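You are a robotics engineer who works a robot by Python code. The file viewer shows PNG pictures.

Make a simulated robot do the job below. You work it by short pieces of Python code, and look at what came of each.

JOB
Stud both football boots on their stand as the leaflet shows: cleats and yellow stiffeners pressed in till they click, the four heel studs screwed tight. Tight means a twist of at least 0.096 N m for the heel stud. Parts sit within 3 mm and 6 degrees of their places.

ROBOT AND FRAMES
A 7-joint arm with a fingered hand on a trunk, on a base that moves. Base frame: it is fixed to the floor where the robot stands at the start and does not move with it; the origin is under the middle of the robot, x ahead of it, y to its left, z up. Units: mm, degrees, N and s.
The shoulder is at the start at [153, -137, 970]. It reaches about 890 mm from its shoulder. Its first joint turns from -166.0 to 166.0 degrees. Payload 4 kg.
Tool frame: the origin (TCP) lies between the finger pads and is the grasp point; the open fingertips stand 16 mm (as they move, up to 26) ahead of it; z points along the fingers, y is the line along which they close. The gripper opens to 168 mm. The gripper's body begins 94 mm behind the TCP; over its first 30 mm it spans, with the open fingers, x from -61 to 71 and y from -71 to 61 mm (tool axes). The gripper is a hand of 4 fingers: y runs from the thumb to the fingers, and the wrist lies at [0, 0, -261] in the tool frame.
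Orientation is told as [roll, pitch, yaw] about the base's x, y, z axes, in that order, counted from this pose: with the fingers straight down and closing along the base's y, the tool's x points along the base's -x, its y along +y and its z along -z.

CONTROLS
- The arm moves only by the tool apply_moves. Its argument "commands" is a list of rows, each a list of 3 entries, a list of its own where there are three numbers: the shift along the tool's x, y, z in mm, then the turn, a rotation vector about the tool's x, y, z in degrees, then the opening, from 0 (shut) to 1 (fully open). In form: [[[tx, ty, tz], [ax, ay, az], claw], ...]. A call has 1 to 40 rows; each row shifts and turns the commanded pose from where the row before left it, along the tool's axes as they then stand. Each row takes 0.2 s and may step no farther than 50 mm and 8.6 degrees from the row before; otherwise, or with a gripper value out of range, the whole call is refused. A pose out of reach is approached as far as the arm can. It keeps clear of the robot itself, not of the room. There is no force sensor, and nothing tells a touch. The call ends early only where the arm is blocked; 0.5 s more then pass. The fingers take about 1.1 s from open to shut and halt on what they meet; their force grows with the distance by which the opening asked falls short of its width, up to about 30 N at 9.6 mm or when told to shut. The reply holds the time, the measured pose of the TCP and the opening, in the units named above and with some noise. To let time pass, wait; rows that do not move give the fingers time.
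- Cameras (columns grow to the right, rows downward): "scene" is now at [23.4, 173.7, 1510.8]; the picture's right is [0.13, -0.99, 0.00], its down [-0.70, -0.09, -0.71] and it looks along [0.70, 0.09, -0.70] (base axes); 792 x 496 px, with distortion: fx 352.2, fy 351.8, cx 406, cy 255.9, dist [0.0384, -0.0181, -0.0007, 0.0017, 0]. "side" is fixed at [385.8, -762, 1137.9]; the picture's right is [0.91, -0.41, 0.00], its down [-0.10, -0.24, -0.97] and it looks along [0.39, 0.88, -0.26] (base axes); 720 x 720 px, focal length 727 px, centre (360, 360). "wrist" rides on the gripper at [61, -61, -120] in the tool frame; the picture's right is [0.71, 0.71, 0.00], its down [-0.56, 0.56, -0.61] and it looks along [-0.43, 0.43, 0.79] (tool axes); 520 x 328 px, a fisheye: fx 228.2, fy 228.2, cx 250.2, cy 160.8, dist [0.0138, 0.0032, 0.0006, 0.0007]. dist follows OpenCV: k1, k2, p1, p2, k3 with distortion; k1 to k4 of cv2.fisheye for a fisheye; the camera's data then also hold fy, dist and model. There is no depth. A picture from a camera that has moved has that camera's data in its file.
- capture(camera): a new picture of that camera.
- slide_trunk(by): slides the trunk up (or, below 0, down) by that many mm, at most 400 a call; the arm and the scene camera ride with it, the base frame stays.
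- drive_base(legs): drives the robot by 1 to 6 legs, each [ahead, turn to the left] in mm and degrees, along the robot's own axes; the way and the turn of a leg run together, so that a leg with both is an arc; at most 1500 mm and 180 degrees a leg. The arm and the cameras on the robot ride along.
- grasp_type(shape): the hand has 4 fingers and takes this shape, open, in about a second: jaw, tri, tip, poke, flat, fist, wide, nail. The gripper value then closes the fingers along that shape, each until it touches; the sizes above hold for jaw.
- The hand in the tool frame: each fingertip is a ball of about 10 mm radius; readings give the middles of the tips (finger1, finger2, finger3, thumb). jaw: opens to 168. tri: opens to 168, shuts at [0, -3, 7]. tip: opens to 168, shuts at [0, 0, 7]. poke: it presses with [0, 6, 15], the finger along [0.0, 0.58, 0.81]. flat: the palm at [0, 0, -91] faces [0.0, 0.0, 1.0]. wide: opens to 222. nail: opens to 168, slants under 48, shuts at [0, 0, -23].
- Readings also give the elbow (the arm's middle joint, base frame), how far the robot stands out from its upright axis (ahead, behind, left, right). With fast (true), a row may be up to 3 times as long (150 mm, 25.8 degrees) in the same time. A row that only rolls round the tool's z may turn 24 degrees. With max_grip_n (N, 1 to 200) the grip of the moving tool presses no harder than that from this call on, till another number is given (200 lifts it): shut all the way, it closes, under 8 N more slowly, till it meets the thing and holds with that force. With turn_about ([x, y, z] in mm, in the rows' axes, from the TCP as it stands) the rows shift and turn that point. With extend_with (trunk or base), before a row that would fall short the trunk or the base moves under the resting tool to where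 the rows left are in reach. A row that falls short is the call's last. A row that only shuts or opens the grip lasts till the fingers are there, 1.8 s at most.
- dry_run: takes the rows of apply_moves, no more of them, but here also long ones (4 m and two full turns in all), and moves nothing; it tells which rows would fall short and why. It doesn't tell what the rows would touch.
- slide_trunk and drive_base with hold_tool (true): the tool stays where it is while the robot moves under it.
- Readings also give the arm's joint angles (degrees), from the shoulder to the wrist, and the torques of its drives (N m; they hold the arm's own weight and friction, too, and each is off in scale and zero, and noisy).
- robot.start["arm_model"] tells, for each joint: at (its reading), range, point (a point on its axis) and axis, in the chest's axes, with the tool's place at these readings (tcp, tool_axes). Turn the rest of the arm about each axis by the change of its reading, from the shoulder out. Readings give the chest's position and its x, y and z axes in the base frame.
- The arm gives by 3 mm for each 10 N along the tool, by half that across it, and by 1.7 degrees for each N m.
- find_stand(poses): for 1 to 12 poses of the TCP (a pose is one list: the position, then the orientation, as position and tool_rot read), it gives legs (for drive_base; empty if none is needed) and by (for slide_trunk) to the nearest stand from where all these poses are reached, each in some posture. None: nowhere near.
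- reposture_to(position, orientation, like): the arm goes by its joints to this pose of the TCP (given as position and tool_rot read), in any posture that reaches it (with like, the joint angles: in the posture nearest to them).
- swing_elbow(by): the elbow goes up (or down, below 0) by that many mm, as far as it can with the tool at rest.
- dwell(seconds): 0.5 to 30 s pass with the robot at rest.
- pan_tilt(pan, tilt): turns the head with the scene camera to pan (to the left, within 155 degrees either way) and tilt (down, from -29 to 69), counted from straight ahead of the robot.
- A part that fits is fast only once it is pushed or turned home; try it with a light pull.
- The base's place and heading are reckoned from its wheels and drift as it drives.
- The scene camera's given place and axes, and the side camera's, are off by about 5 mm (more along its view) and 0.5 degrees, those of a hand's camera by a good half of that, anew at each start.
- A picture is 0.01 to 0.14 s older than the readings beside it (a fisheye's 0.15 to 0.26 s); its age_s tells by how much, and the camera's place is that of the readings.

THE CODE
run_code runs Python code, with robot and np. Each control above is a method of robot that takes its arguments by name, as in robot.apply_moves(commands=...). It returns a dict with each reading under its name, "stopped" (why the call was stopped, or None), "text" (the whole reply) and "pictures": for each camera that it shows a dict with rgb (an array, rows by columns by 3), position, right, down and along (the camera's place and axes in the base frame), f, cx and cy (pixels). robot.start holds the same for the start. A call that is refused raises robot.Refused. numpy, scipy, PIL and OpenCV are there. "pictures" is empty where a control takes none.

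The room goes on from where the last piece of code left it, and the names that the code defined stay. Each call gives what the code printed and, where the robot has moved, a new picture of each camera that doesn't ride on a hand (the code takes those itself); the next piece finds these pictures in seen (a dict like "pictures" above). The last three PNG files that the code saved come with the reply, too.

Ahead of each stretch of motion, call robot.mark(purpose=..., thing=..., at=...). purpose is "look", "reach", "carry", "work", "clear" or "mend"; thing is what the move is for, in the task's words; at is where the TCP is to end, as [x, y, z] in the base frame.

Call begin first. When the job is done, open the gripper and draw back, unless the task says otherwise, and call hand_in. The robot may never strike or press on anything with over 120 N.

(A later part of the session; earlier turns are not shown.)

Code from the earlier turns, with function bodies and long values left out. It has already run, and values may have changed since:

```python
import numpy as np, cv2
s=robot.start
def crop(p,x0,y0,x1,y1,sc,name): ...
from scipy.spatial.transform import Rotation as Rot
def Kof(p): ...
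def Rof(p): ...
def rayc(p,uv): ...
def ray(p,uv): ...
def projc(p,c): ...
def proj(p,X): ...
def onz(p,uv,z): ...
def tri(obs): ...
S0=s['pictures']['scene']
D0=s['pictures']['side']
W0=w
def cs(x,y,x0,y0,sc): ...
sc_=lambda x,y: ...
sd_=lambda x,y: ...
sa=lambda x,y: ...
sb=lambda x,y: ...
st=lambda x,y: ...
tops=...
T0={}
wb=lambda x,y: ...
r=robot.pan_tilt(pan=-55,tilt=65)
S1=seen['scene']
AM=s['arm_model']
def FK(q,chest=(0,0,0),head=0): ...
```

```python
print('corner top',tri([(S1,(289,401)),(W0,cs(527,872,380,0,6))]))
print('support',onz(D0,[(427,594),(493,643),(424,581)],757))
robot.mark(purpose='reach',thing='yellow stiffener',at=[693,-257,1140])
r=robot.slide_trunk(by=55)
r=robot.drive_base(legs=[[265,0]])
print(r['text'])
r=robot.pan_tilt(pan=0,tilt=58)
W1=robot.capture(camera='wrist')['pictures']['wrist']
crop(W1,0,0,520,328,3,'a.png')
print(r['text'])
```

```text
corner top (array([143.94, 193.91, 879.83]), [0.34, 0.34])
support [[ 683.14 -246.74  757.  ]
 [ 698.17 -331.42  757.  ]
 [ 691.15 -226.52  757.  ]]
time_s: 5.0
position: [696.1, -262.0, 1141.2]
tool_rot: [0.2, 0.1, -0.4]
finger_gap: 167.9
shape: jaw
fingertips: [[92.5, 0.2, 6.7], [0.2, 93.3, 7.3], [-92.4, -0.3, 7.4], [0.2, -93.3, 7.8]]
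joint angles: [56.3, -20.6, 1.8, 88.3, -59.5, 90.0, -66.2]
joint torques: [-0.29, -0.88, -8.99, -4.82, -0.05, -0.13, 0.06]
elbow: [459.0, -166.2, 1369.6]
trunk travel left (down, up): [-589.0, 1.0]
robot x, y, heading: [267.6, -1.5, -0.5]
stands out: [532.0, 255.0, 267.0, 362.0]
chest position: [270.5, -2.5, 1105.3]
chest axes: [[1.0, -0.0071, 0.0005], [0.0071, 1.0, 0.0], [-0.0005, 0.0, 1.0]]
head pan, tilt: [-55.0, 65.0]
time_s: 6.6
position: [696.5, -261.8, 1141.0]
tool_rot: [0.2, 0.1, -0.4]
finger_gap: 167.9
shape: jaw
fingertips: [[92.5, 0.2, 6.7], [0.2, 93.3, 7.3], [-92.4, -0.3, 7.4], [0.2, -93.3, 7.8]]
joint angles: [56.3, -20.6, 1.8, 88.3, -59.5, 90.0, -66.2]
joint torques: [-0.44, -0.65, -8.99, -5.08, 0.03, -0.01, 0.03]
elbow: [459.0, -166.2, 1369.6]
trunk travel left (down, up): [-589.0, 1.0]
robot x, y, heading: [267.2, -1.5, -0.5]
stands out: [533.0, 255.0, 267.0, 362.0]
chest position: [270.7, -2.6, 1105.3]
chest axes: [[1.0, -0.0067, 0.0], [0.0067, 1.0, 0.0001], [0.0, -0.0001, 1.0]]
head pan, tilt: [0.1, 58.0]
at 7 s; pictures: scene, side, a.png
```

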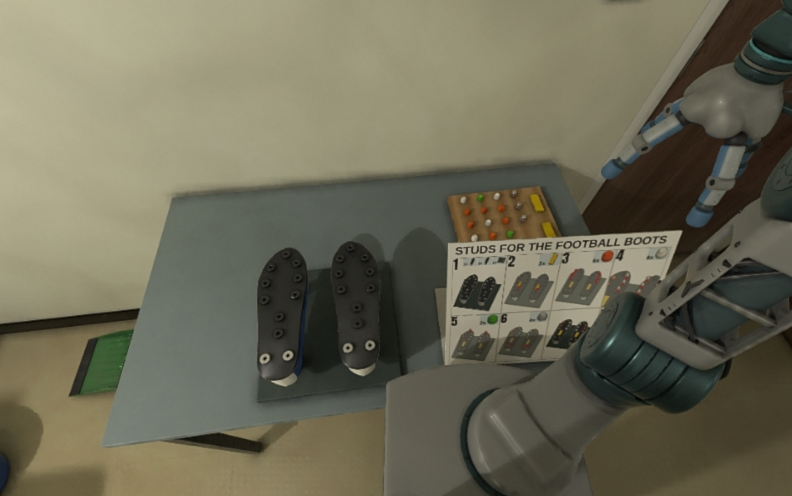

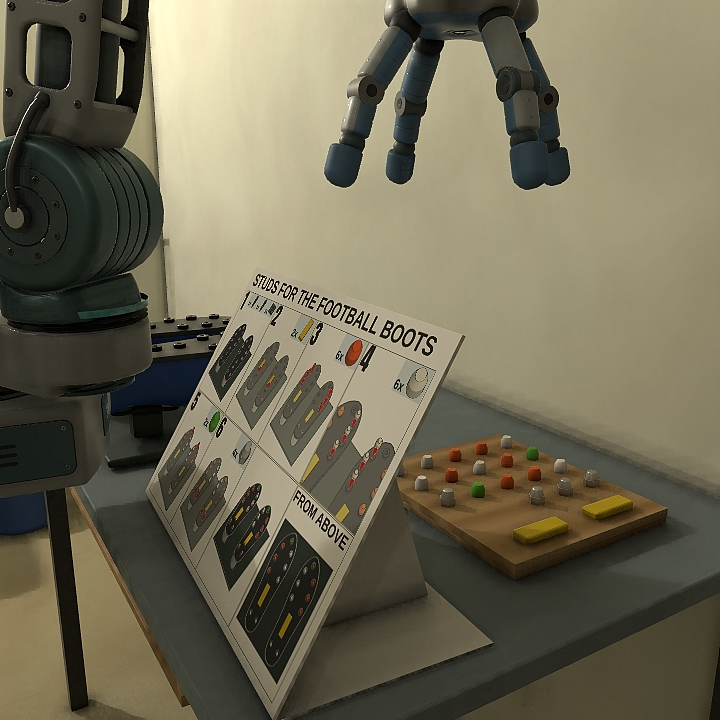

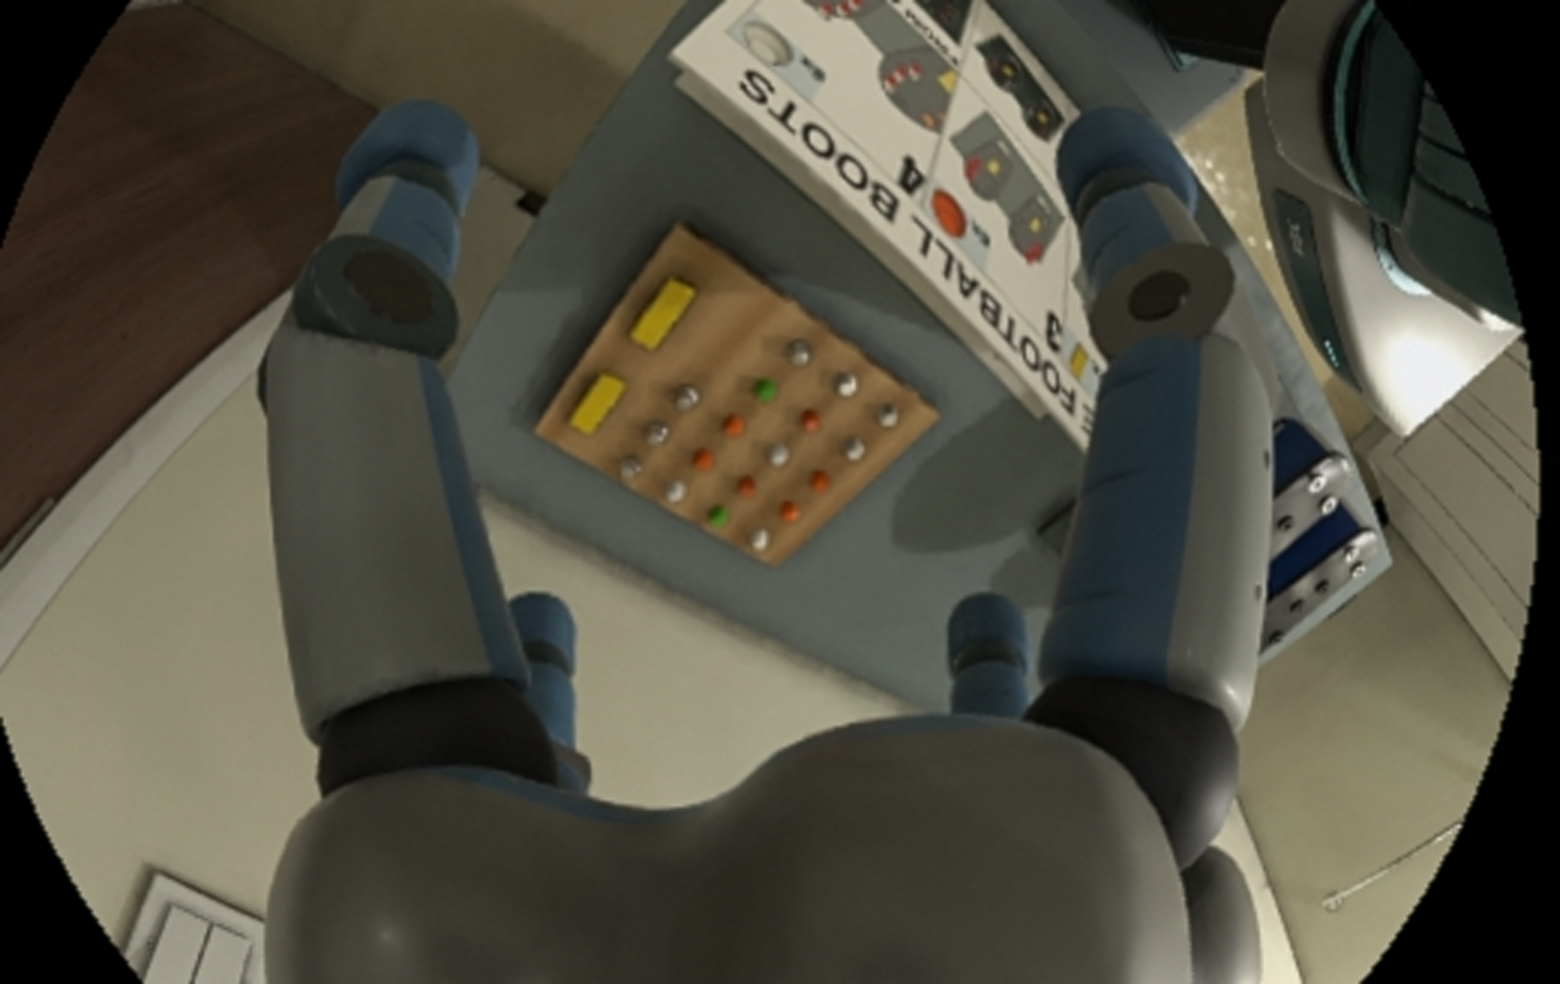

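```python
import time,pickle
R0=np.diag([-1.,1,-1])
def Rt(rot): return Rot.from_euler('xyz',rot,degrees=True).as_matrix()@R0
def rotof(R): return Rot.from_matrix(R@R0).as_euler('xyz',degrees=True)
def cap(cam='wrist',n=4):
    ims=[];P=[];A=[]
    for i in range(n):
        rr=robot.capture(camera=cam);p=rr['pictures'][cam];ims.append(p['rgb'].astype(np.float32));P.append(p['position']);A.append(Rof(p))
    q=dict(p);q['rgbf']=np.mean(ims,0);q['rgb']=np.clip(q['rgbf']+.5,0,255).astype(np.uint8)
    q['position']=np.mean(P,0);M=np.mean(A,0);u,_,vt=np.linalg.svd(M);M=u@vt;q['right'],q['down'],q['along']=M
    q['spread']=np.std(P,0);q['reply']={k:v for k,v in rr.items() if k!='pictures'}
    return q
W1=cap('wrist');print(W1['spread'],W1['reply'],W1['position'])
D1=cap('side',8);S2=cap('scene',8)
wt={'w_a1':(760,540),'g_a2':(717,517),'w_a3':(675,492),'h_a4':(630,467),'o_b1':(790,512),'o_b2':(746,487),'o_b3':(703,460),'h_b4':(657,433),
'o_c1':(821,482),'w_c2':(779,455),'o_c3':(734,426),'h_c4':(687,397),'w_d1':(854,450),'o_d2':(810,421),'g_d3':(765,390),'w_e2':(847,385),'h_e3':(799,352)}
for k in wt:
    a=tops[k]; print(k,*tri([(W1,wb(*wt[k])),(D1,st(a[0],a[1]+28))]))
for a,b in [((681,226),(628,772)),((537,430),(1388,492)),((776,567),(555,122)),((673,279),(680,640)),((694,288),(618,605)),((630,337),(888,570)),((651,349),(822,535))]:
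    print(*tri([(W1,wb(*a)),(D1,st(*b))]))
crop(D1,410,425,560,525,9,'a.png')
crop(D1,500,460,650,560,9,'b.png')
crop(D1,310,0,590,200,5,'c.png')
```

```text
[0. 0. 0.] {'stopped': None, 'text': 'taken', 'taken': ''} [ 635.1 -322.8 1260.2]
w_a1 [941.26  -5.49 780.61] [2.48, 2.48]
g_a2 [947.46 -54.7  781.69] [2.98, 2.98]
w_a3 [ 952.95 -101.94  781.66] [2.29, 2.29]
h_a4 [ 957.76 -150.55  785.72] [1.34, 1.34]
o_b1 [898.05 -10.2  779.99] [2.07, 2.07]
o_b2 [903.82 -60.17 781.62] [2.77, 2.77]
o_b3 [ 909.28 -107.65  781.51] [2.12, 2.12]
h_b4 [ 914.4  -156.11  785.09] [1.2, 1.2]
o_c1 [854.76 -15.39 779.47] [2.21, 2.21]
w_c2 [860.29 -64.08 780.52] [1.93, 1.93]
o_c3 [ 865.96 -112.63  780.95] [1.63, 1.63]
h_c4 [ 871.11 -161.2   784.78] [0.83, 0.83]
w_d1 [811.34 -20.42 778.79] [2.35, 2.35]
o_d2 [817.21 -70.15 780.3 ] [2.79, 2.79]
g_d3 [ 822.71 -118.63  781.21] [2.25, 2.25]
w_e2 [773.25 -74.28 779.63] [2.08, 2.08]
h_e3 [ 778.53 -125.53  784.69] [2.42, 2.42]
[ 772.08 -258.27  772.75] [0.22, 0.22]
[ 992.94 -231.94  774.43] [0.49, 0.49]
[961.38  36.85 773.08] [2.02, 2.02]
[ 802.31 -235.51  782.65] [1.97, 1.97]
[ 797.44 -220.01  783.65] [1.06, 1.06]
[ 860.98 -227.78  782.01] [2.62, 2.62]
[ 858.35 -209.13  781.63] [2.11, 2.11]
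at 7 s; pictures: a.png, b.png, c.png
```

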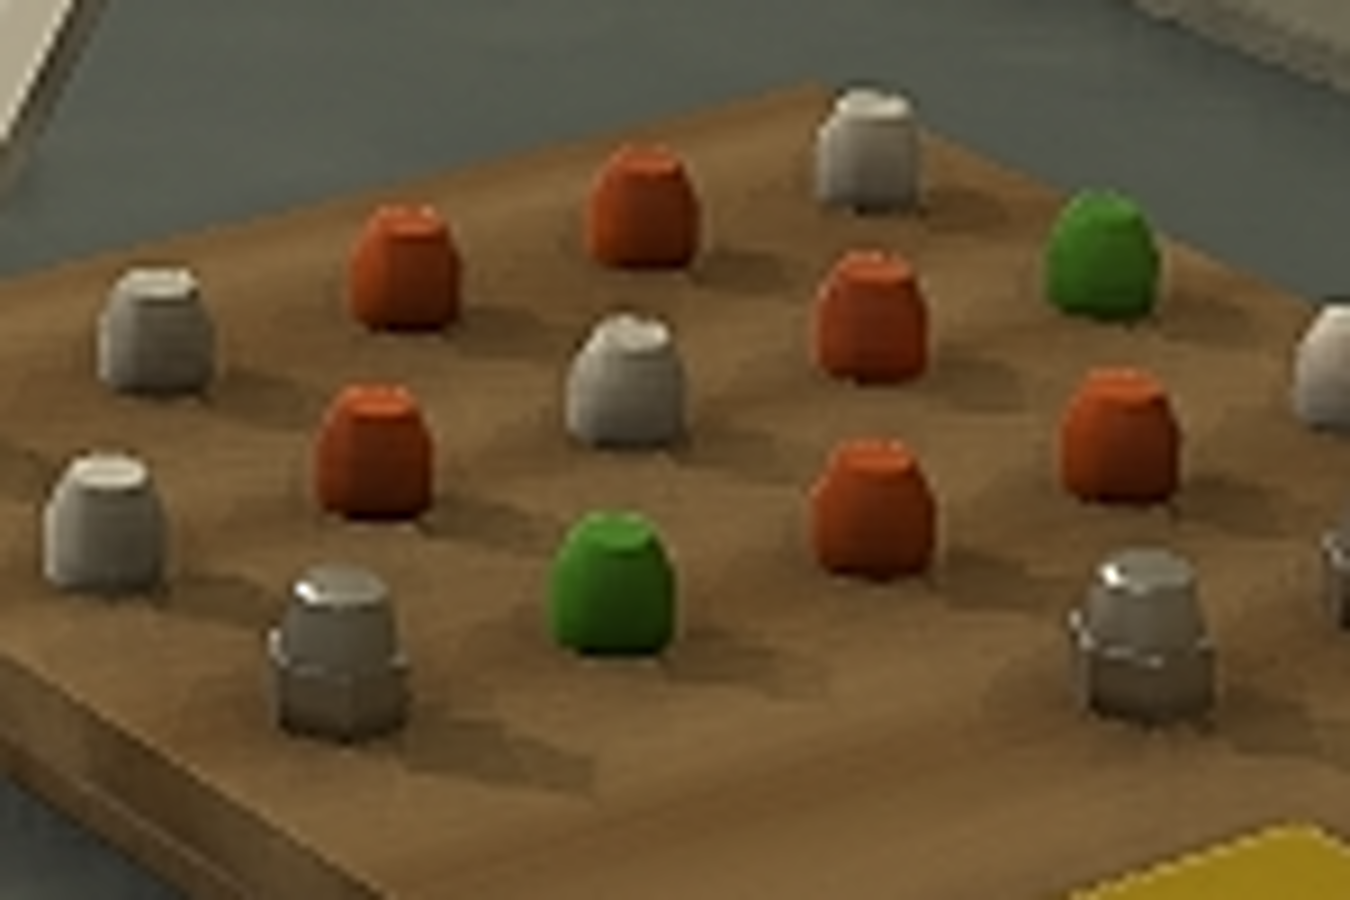

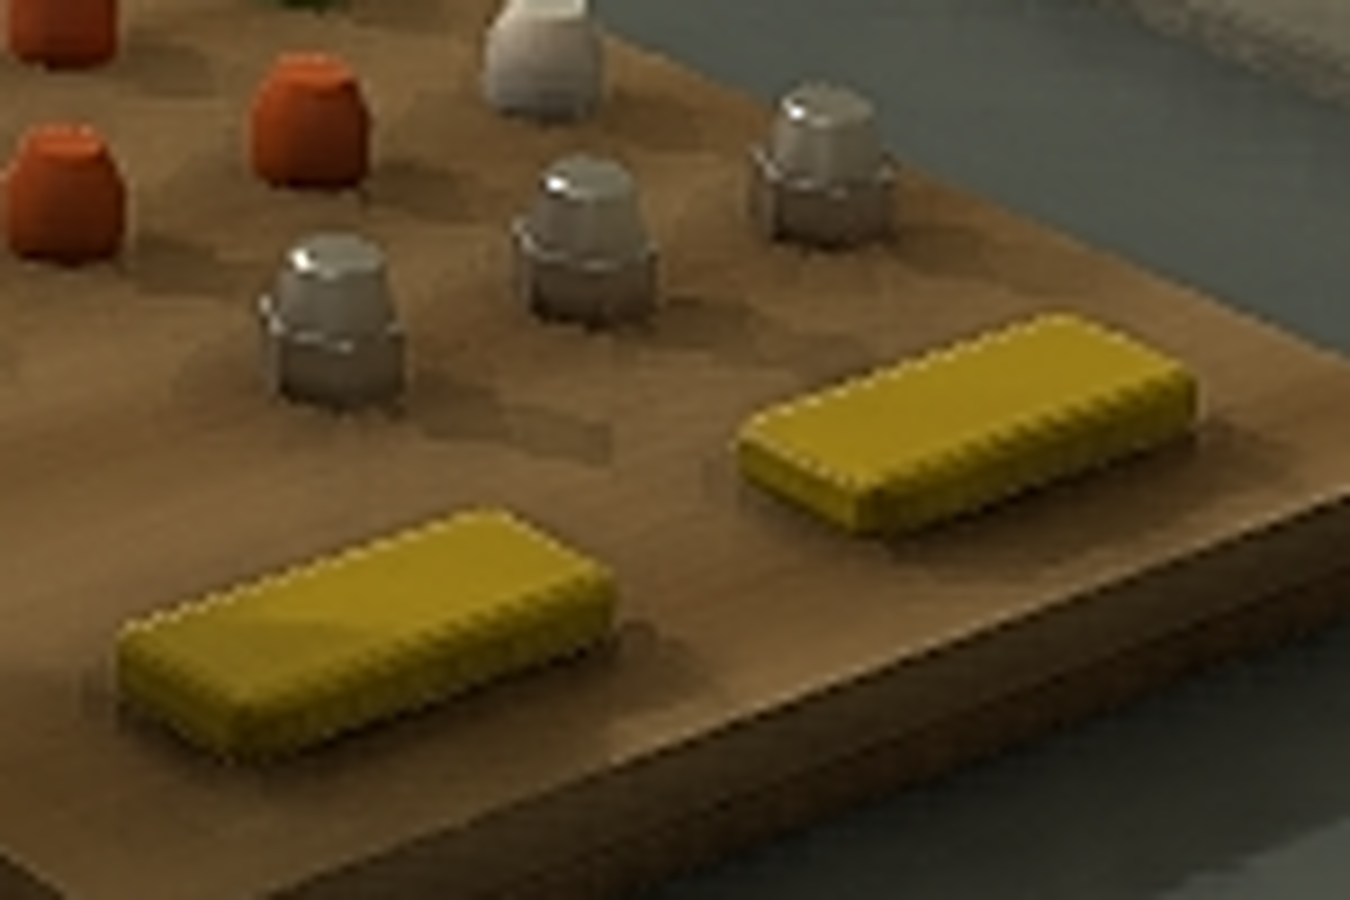

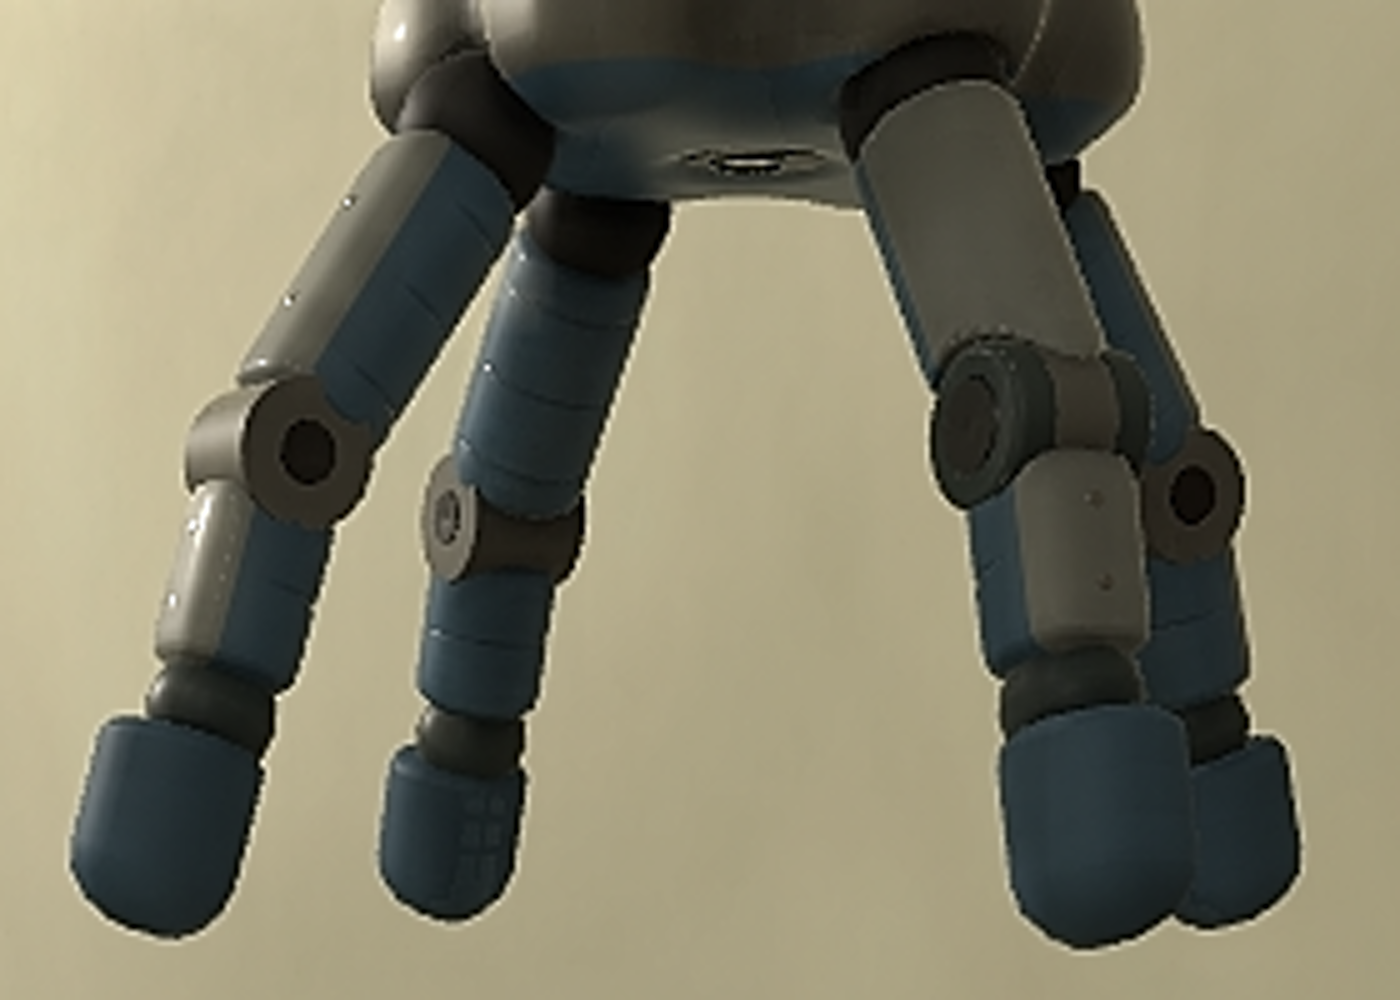

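```python
from scipy.interpolate import PchipInterpolator, CubicSpline
from scipy.spatial.transform import Slerp
class C: pass
C.p=np.array(r['position'],float);C.R=Rt(r['tool_rot']);C.g=1.0;C.last=r;LOG=[]
def rows_from(poses,p=None,R=None):
    p=C.p.copy() if p is None else p;R=C.R.copy() if R is None else R;rows=[]
    for (P,Rn,g) in poses:
        d=R.T@(P-p);w=Rot.from_matrix(R.T@Rn).as_rotvec(degrees=True)
        rows.append([[float(x) for x in d],[float(x) for x in w],float(np.clip(g,0,1))]);p=P;R=Rn
    return rows
def corner_path(pts,rad=60):
    pts=[np.array(x,float) for x in pts];out=[pts[0]]
    for a,b,c in zip(pts[:-2],pts[1:-1],pts[2:]):
        la=np.linalg.norm(b-a);lc=np.linalg.norm(c-b);ra=min(rad,la*.5);rc=min(rad,lc*.5)
        A=b+(a-b)/la*ra;B=b+(c-b)/lc*rc
        for t in np.linspace(0,1,15): out.append((1-t)**2*A+2*t*(1-t)*b+t*t*B)
    out.append(pts[-1]);return np.array(out)
def plan(way,yaw=None,g=None,vmax=45,acc=14,rad=60,R=None,gspan=(0,1),rspan=(0,1),nmin=1):
    path=corner_path([C.p]+list(way),rad);sl=np.r_[0,np.cumsum(np.linalg.norm(np.diff(path,axis=0),axis=1))];L=sl[-1]
    Rn=R if R is not None else (C.R if yaw is None else Rt([0,0,yaw]))
    w=Rot.from_matrix(C.R.T@Rn).as_rotvec();ang=np.degrees(np.linalg.norm(w));g=C.g if g is None else g
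    n=max(nmin,int(np.ceil(ang/8.2/(rspan[1]-rspan[0]))))
    while True:
        v=np.minimum(np.minimum(acc*np.arange(1,n+1),acc*np.arange(n,0,-1)),vmax)
        if v.sum()>=L: break
        n+=1
    ss=np.cumsum(v)/v.sum()*L;poses=[]
    for i,x in enumerate(ss):
        t=(i+1)/n;P=np.array([np.interp(x,sl,path[:,k]) for k in range(3)]) if L>1e-6 else path[-1]
        tr=np.clip((t-rspan[0])/(rspan[1]-rspan[0]),0,1);tg=np.clip((t-gspan[0])/(gspan[1]-gspan[0]),0,1)
        poses.append((P,C.R@Rot.from_rotvec(w*tr).as_matrix(),C.g+(g-C.g)*tg))
    return poses
def show(r):
    m=np.array(r['position']);e=Rot.from_matrix(Rt(r['tool_rot'])@C.R.T).as_rotvec(degrees=True)
    print('t',r['time_s'],'pos',m,'rot',r['tool_rot'],'err',m-C.p,'rerr',e,'gap',r['finger_gap'],'stop',r['stopped'])
    print('   q',r['joint angles'],'tq',r['joint torques'],'chest',r['chest position'],'tips',r['fingertips'])
def run(poses,quiet=False,**kw):
    rows=rows_from(poses)
    r=robot.apply_moves(commands=rows,**kw)
    C.p,C.R,C.g=poses[-1][0].copy(),poses[-1][1].copy(),poses[-1][2];C.last=r
    LOG.append(dict(p=C.p.copy(),R=C.R.copy(),g=C.g,r={k:v for k,v in r.items() if k!='pictures'}))
    if not quiet: show(r)
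    if r['stopped']: print(r['text']);raise RuntimeError('stopped: '+str(r['stopped']))
    return r
def dry(poses):
    rr=robot.dry_run(commands=rows_from(poses));print(rr['text'])
TH=7.3
def wait(n=1,g=None): return [(C.p.copy(),C.R.copy(),C.g if g is None else g)]*n
P1=plan([[815,-230,1130],[830,-222,900]],yaw=TH,g=0.55,rad=80);print(len(P1));dry(P1)
R7=Rt([0,0,TH]);Rm=Rt([0,0,TH-45])
dry(P1+[(np.array(x,float),RR,.5) for x,RR in [([830,-222,790],R7),([930,-208,790],R7),([930,-208,950],R7),([800,200,960],R7),([528,407,915],R7),([546,257,915],R7),([800,200,960],Rm),([958,-150,790],Rm),([941,-5,790],Rm),([770,-25,790],Rm),([800,200,960],Rm),([680,430,915],Rm),([463,420,915],Rm),([487,228,915],Rm)]])
```

```text
10
every row is in reach
fingertips at the last pose, as now bent (base frame): [[738.0, -234.0, 892.0], [818.0, -130.0, 892.0], [922.0, -211.0, 893.0], [842.0, -315.0, 893.0]]
would fall short: row 24 (row 24: the arm would meet the robot's body; short by 53.0 mm and 0.0 degrees; the last pose is in reach with the trunk moved by -50.0 mm; with extend_with the robot looks for a place from which the rows are in reach)
fingertips at the last pose, as now bent (base frame): [[414.0, 285.0, 906.0], [544.0, 301.0, 906.0], [561.0, 171.0, 906.0], [430.0, 154.0, 906.0]]
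at 7 s; pictures: scene, side
```

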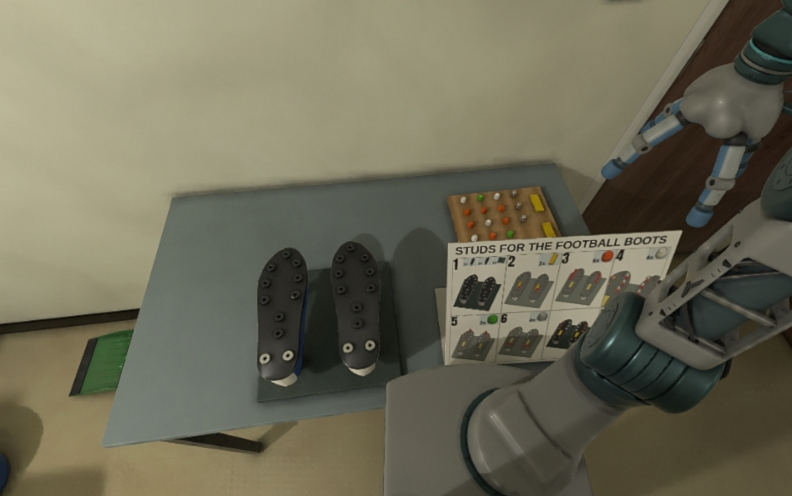

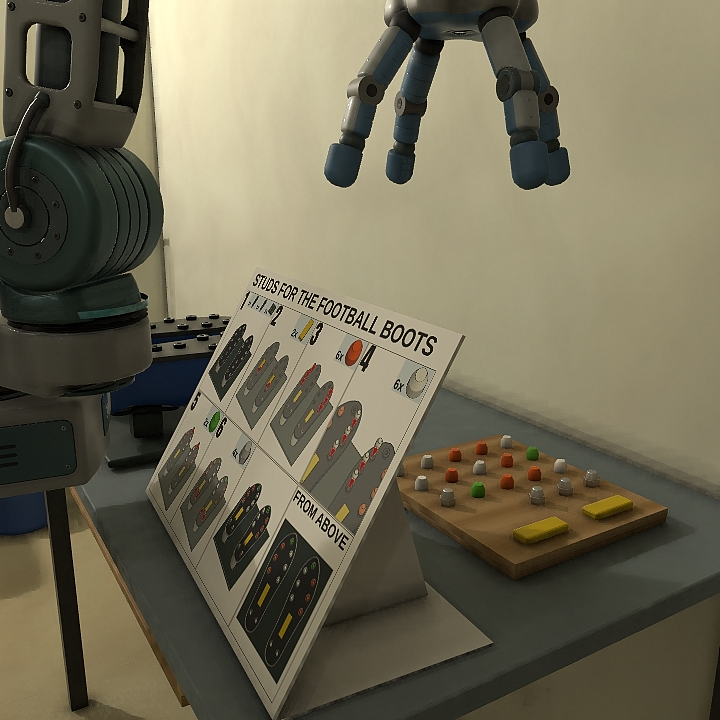

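```python
robot.mark(purpose='reach',thing='yellow stiffener',at=[830,-222,790])
r=run(P1)
print(r['text'])
VIEWS=[]
def wcap(tag,n=4):
    p=cap('wrist',n);p['tag']=tag;p['cp']=C.p.copy();p['cR']=C.R.copy();p['mp']=np.array(C.last['position']);p['mrot']=np.array(C.last['tool_rot']);p['q']=C.last['joint angles'];p['tips']=np.array(C.last['fingertips']);VIEWS.append(p);return p
W2=wcap('st1_high')
crop(W2,0,0,520,328,3,'a.png')
print(W2['position'],Rof(W2).round(4).tolist())
```

```text
t 9.0 pos [ 831.7 -220.6  899.5] rot [-0.3, 0.2, 7.4] err [ 1.7  1.4 -0.5] rerr [-0.32  0.16  0.1 ] gap 94.8 stop None
   q [89.2, -75.6, 78.0, 12.0, -72.4, 90.4, -39.0] tq [0.26, -1.07, -19.81, -4.99, -0.04, -0.03, 0.08] chest [270.7, -1.2, 1106.6] tips [[57.2, 0.2, 7.0], [-0.2, 56.9, 6.9], [-58.5, 0.3, 7.4], [-0.4, -56.5, 6.6]]
time_s: 9.0
position: [831.7, -220.6, 899.5]
tool_rot: [-0.3, 0.2, 7.4]
finger_gap: 94.8
shape: jaw
fingertips: [[57.2, 0.2, 7.0], [-0.2, 56.9, 6.9], [-58.5, 0.3, 7.4], [-0.4, -56.5, 6.6]]
joint angles: [89.2, -75.6, 78.0, 12.0, -72.4, 90.4, -39.0]
joint torques: [0.26, -1.07, -19.81, -4.99, -0.04, -0.03, 0.08]
elbow: [590.3, -231.9, 1122.7]
joints allow a turn about the tool's z of: [350.0, -140.0]
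trunk travel left (down, up): [-589.0, 1.0]
robot x, y, heading: [267.2, -1.5, -0.5]
stands out: [655.0, 255.0, 267.0, 328.0]
chest position: [270.7, -1.2, 1106.6]
chest axes: [[1.0, -0.0067, -0.0001], [0.0067, 1.0, 0.0], [0.0001, 0.0, 1.0]]
head pan, tilt: [0.1, 58.0]
[ 777.  -288.5 1021.7] [[-0.792, 0.6105, -0.0004], [0.4835, 0.6276, 0.6102], [0.3728, 0.4831, -0.7922]]
at 9 s; pictures: scene, side, a.png
```

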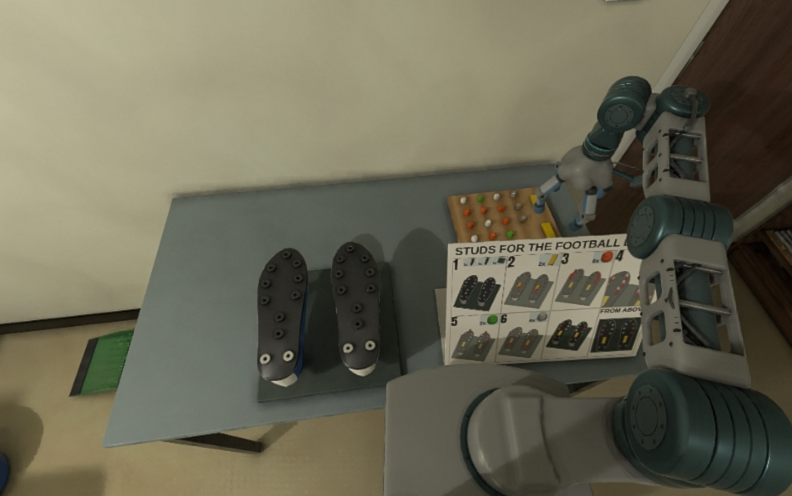

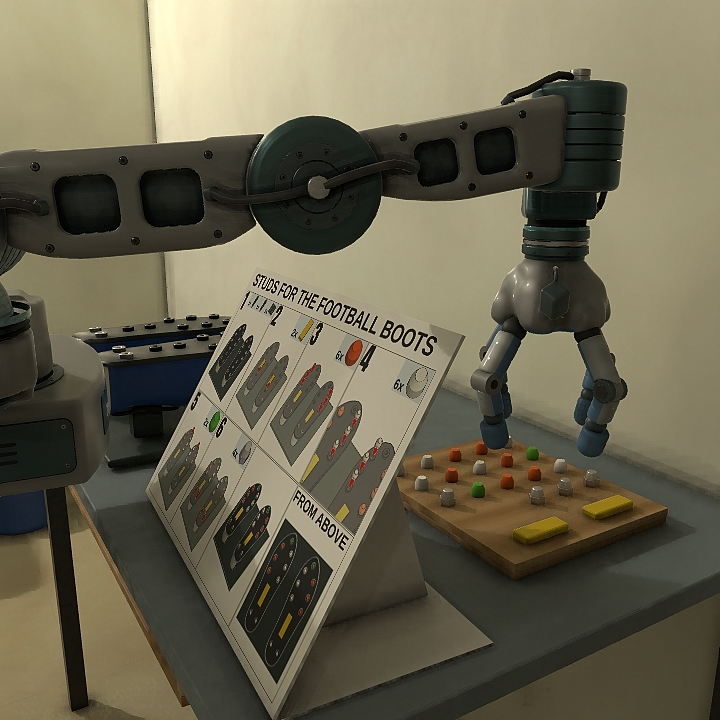

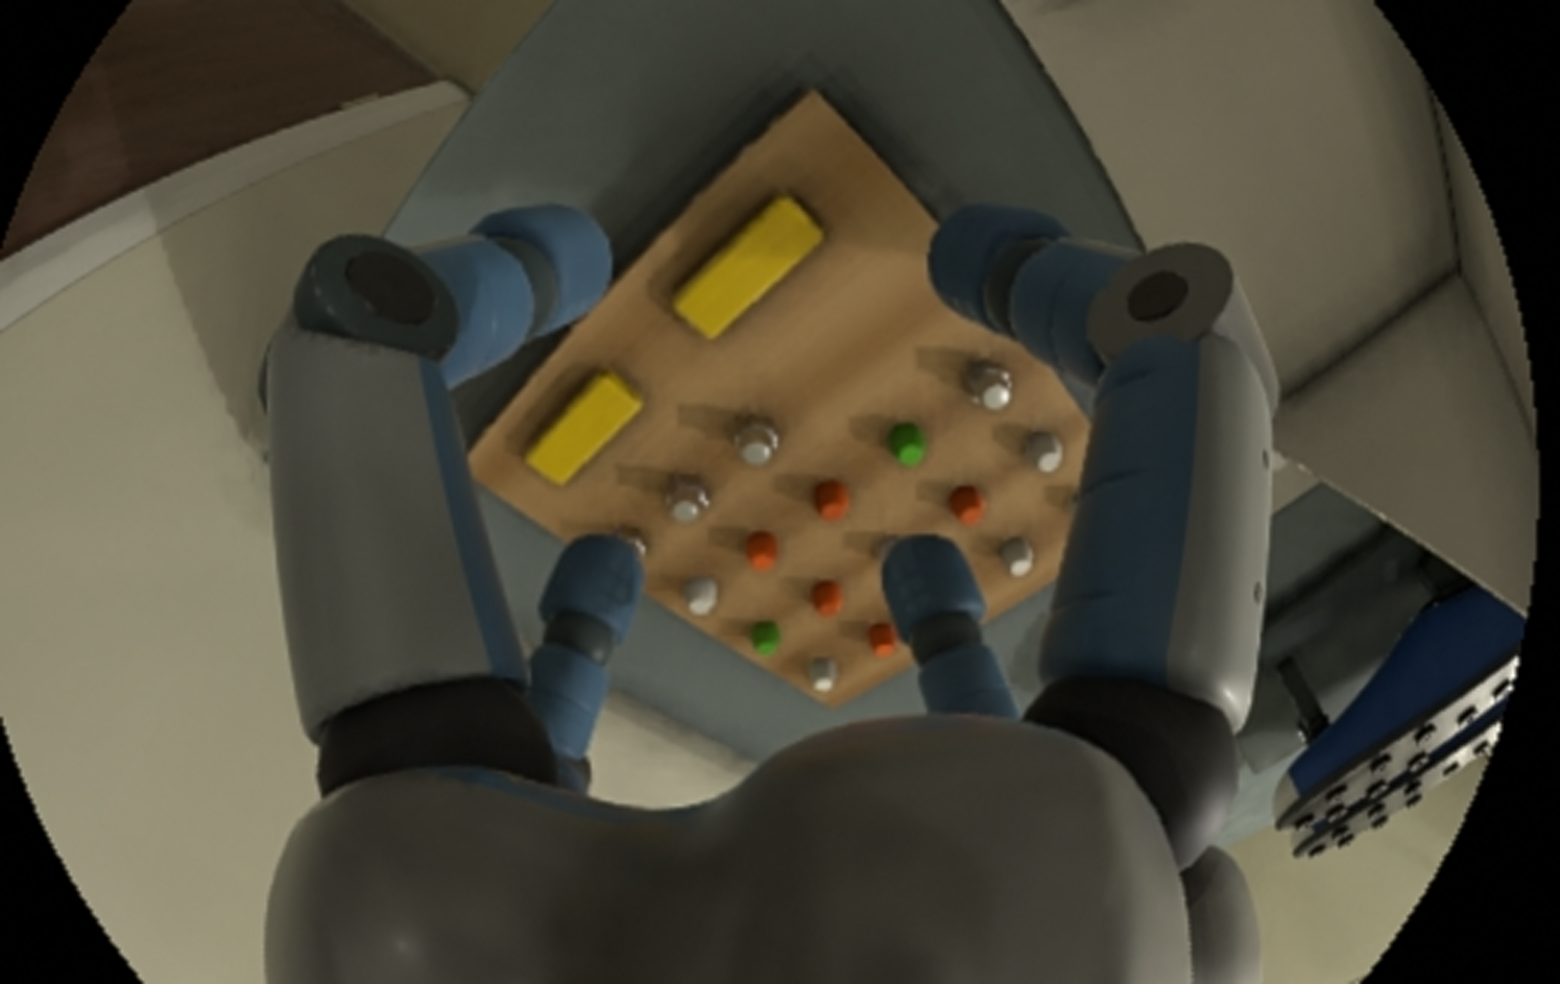

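```python
from scipy.optimize import least_squares
def chest_of(r): 
    ax=np.array(r['chest axes']);return np.array(r['chest position']),np.degrees(np.arctan2(ax[0][1],ax[0][0]))
CH,HD=chest_of(r);print(CH,HD)
print(FK(r['joint angles'],CH,HD)[0],r['position'])
def IKb(P,yaw,q2=0,q1=None):
    Rg=Rt([0,0,yaw])
    def mk(x): return np.array([x[0],q2,x[1],x[2],0,x[3],x[4]]) if q1 is None else np.array([q1,x[0],x[1],x[2],0,x[3],x[4]])
    def f(x):
        p,R,_,_=FK(mk(x),CH,HD);return np.r_[p-P,Rot.from_matrix(R.T@Rg).as_rotvec()*200]
    x=least_squares(f,[10,30,80,70,-100-yaw]);return mk(x.x),x.cost
cT,sT=np.cos(np.radians(TH)),np.sin(np.radians(TH))
def uv(P): P=np.array(P,float);return np.stack([P[...,0]*cT+P[...,1]*sT,-P[...,0]*sT+P[...,1]*cT,P[...,2]],-1)
def xy(U): U=np.array(U,float);return np.stack([U[...,0]*cT-U[...,1]*sT,U[...,0]*sT+U[...,1]*cT,U[...,2]],-1)
LF=xy(np.array([[u,v,z] for v in np.linspace(-416,10,44) for u,z in zip(np.linspace(486,638,25),np.linspace(762,1026,25))]))
def clear(q):
    p,R,pts,axs=FK(q,CH,HD);out={}
    def seg(a,b,rad):
        X=a+(b-a)*np.linspace(0,1,12)[:,None];return round(float(np.min(np.linalg.norm(X[:,None]-LF[None],axis=2))-rad))
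    out['l1']=seg(pts[0]+[0,0,50],pts[1],62);out['sh']=seg(pts[2]-axs[2]*45,pts[2]+axs[2]*45,65)
    out['up']=seg(pts[2],pts[3],55);out['el']=seg(pts[3]-axs[3]*40,pts[3]+axs[3]*40,55);out['fo']=seg(pts[3],pts[4],50);out['wr']=seg(pts[4],pts[5],60)
    out['hand']=seg(pts[5],p+R@[0,0,-145],42);out['palm']=seg(p+R@[0,0,-115],p+R@[0,0,-40],92);out['cam']=seg(p+R@[61,-61,-120],p+R@[70,-70,-135],22)
    return out
print(clear(r['joint angles']))
for P in ([830,-222,900],[830,-222,790],[930,-208,790],[958,-150,790],[770,-25,790],[778,-125,790],[800,200,960],[528,407,915],[546,257,915]):
    for q2 in (0,-30):
        q,c=IKb(P,TH,q2);print(P,q.round(0),round(c,2),clear(q))
qa=np.array(r['joint angles']);qb,_=IKb([832,-222,880],TH,-20)
for t in np.linspace(0,1,11):
    q=qa+(qb-qa)*t;p,R,_,_=FK(q,CH,HD);print(p.round(0),rotof(R).round(0),min(clear(q).values()))
```

```text
[ 270.7   -1.2 1106.6] -0.38387597874218166
[ 831.67 -220.19  901.1 ] [831.7, -220.6, 899.5]
{'l1': 192, 'sh': 247, 'up': 76, 'el': 67, 'fo': 64, 'wr': 117, 'hand': 119, 'palm': 68, 'cam': 68}
[830, -222, 900] [  23.    0.   25.  107.    0.   47. -121.] 0.0 {'l1': 84, 'sh': 101, 'up': 131, 'el': 248, 'fo': 166, 'wr': 147, 'hand': 116, 'palm': 65, 'cam': 66}
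[830, -222, 900] [  45.  -30.   28.  103.    0.   49. -112.] 0.0 {'l1': 120, 'sh': 141, 'up': 163, 'el': 244, 'fo': 162, 'wr': 146, 'hand': 116, 'palm': 65, 'cam': 66}
[830, -222, 790] [  23.    0.   42.  107.    0.   31. -121.] 0.0 {'l1': 84, 'sh': 101, 'up': 121, 'el': 197, 'fo': 103, 'wr': 91, 'hand': 115, 'palm': 105, 'cam': 104}
[830, -222, 790] [  45.  -30.   44.  103.    0.   33. -112.] 0.0 {'l1': 120, 'sh': 141, 'up': 142, 'el': 189, 'fo': 97, 'wr': 87, 'hand': 115, 'palm': 104, 'cam': 104}
[930, -208, 790] [  19.    0.   56.   78.    0.   46. -116.] 0.0 {'l1': 78, 'sh': 98, 'up': 94, 'el': 146, 'fo': 139, 'wr': 164, 'hand': 216, 'palm': 193, 'cam': 191}
[930, -208, 790] [  41.  -30.   59.   71.    0.   49. -109.] 0.0 {'l1': 113, 'sh': 137, 'up': 101, 'el': 130, 'fo': 121, 'wr': 157, 'hand': 216, 'palm': 193, 'cam': 191}
[958, -150, 790] [  13.    0.   58.   74.    0.   48. -111.] 0.0 {'l1': 73, 'sh': 96, 'up': 85, 'el': 143, 'fo': 147, 'wr': 192, 'hand': 251, 'palm': 225, 'cam': 223}
[958, -150, 790] [  36.  -30.   62.   66.    0.   52. -103.] 0.0 {'l1': 103, 'sh': 131, 'up': 88, 'el': 124, 'fo': 127, 'wr': 186, 'hand': 251, 'palm': 225, 'cam': 223}
[770, -25, 790] [   3.    0.   30.  134.    0.   16. -100.] 0.0 {'l1': 66, 'sh': 96, 'up': 111, 'el': 236, 'fo': 91, 'wr': 65, 'hand': 81, 'palm': 75, 'cam': 74}
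[770, -25, 790] [ 22. -30.  31. 131.   0.  18. -89.] 0.0 {'l1': 82, 'sh': 119, 'up': 125, 'el': 231, 'fo': 89, 'wr': 64, 'hand': 81, 'palm': 75, 'cam': 74}
[778, -125, 790] [  15.    0.   32.  129.    0.   19. -113.] 0.0 {'l1': 75, 'sh': 96, 'up': 119, 'el': 229, 'fo': 85, 'wr': 60, 'hand': 76, 'palm': 71, 'cam': 70}
[778, -125, 790] [  35.  -30.   34.  125.    0.   21. -102.] 0.0 {'l1': 101, 'sh': 130, 'up': 140, 'el': 224, 'fo': 82, 'wr': 59, 'hand': 76, 'palm': 71, 'cam': 70}
[800, 200, 960] [-24.   0.  12. 113.   0.  55. -74.] 0.0 {'l1': 69, 'sh': 95, 'up': 116, 'el': 279, 'fo': 225, 'wr': 215, 'hand': 174, 'palm': 109, 'cam': 110}
[800, 200, 960] [ -3. -30.  15. 109.   0.  56. -65.] 0.0 {'l1': 64, 'sh': 84, 'up': 111, 'el': 272, 'fo': 223, 'wr': 214, 'hand': 174, 'palm': 109, 'cam': 110}
[528, 407, 915] [-65.   0.   7. 130.   0.  43. -33.] 0.0 {'l1': 147, 'sh': 142, 'up': 191, 'el': 332, 'fo': 311, 'wr': 301, 'hand': 292, 'palm': 235, 'cam': 264}
[528, 407, 915] [-45. -30.  10. 127.   0.  43. -23.] 0.0 {'l1': 100, 'sh': 97, 'up': 146, 'el': 312, 'fo': 301, 'wr': 295, 'hand': 292, 'palm': 235, 'cam': 264}
[546, 257, 915] [-51.   0. -18. 156.   0.  41. -47.] 0.0 {'l1': 112, 'sh': 114, 'up': 157, 'el': 338, 'fo': 220, 'wr': 179, 'hand': 148, 'palm': 85, 'cam': 139}
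[546, 257, 915] [-35. -30. -15. 154.   0.  41. -33.] 0.0 {'l1': 81, 'sh': 84, 'up': 128, 'el': 318, 'fo': 213, 'wr': 179, 'hand': 148, 'palm': 85, 'cam': 139}
[ 832. -220.  901.] [-0.  0.  7.] 64
[ 847. -207.  905.] [4. 1. 7.] 79
[ 861. -196.  909.] [8. 1. 7.] 95
[ 875. -188.  911.] [11.  1.  6.] 112
[ 886. -184.  911.] [13.  0.  5.] 123
[ 893. -183.  909.] [14. -1.  5.] 127
[ 895. -186.  905.] [13. -2.  4.] 126
[ 891. -191.  899.] [11. -2.  4.] 120
[ 879. -200.  892.] [ 8. -2.  4.] 108
[ 860. -210.  885.] [ 4. -2.  6.] 91
[ 832. -222.  880.] [-0.  0.  7.] 68
at 9 s; pictures: none, as the robot has not moved
```

```python
for a,b in [((681,226),(815,88)),((537,430),(468,467)),((673,279),(785,196)),((694,288),(824,236)),((630,337),(674,304)),((651,349),(711,339))]:
    print(*tri([(W1,wb(*a)),(W2,wb(*b))]))
goal=np.array([831,-221,860.])
qb,_=IKb(goal,TH,-20);print(qb)
robot.mark(purpose='reach',thing='yellow stiffener (elbow up, clear of the leaflet)',at=[830,-222,790])
r=robot.reposture_to(position=goal.tolist(),orientation=[0,0,TH],like=[float(x) for x in qb])
C.p=goal.copy();C.R=Rt([0,0,TH]);C.last=r;show(r);print(r['text'])
W3=wcap('st1_mid');crop(W3,0,0,520,328,3,'a.png')
```

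```text
[ 772.   -259.01  773.73] [0.5, 0.5]
[ 979.83 -233.5   791.52] [2.09, 2.09]
[ 802.63 -236.94  786.98] [0.31, 0.31]
[ 799.9  -217.84  782.54] [2.55, 2.55]
[ 853.58 -232.97  802.8 ] [0.13, 0.13]
[ 853.71 -213.12  796.85] [0.71, 0.71]
[  37.33  -20.     32.    106.12    0.     41.88 -115.02]
t 11.9 pos [ 830.7 -221.7  859. ] rot [0.1, -0.3, 7.4] err [-0.3 -0.7 -1. ] rerr [ 0.14 -0.28  0.1 ] gap 92.5 stop None
   q [37.8, -20.5, 31.7, 106.1, -0.2, 42.0, -114.9] tq [-0.26, -0.64, -14.22, -4.18, 0.14, 0.01, 0.0] chest [270.0, -0.5, 1106.3] tips [[55.7, -0.3, 6.5], [0.4, 54.4, 7.0], [-56.1, 0.0, 7.3], [-0.3, -55.7, 6.5]]
time_s: 11.9
position: [830.7, -221.7, 859.0]
tool_rot: [0.1, -0.3, 7.4]
finger_gap: 92.5
shape: jaw
fingertips: [[55.7, -0.3, 6.5], [0.4, 54.4, 7.0], [-56.1, 0.0, 7.3], [-0.3, -55.7, 6.5]]
joint angles: [37.8, -20.5, 31.7, 106.1, -0.2, 42.0, -114.9]
joint torques: [-0.26, -0.64, -14.22, -4.18, 0.14, 0.01, 0.0]
elbow: [620.2, -157.4, 1307.3]
trunk travel left (down, up): [-589.0, 1.0]
robot x, y, heading: [267.2, -1.5, -0.5]
stands out: [654.0, 255.0, 267.0, 308.0]
chest position: [270.0, -0.5, 1106.3]
chest axes: [[1.0, -0.0067, 0.0], [0.0067, 1.0, 0.0], [0.0, 0.0, 1.0]]
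head pan, tilt: [0.1, 58.0]
at 12 s; pictures: scene, side, a.png
```

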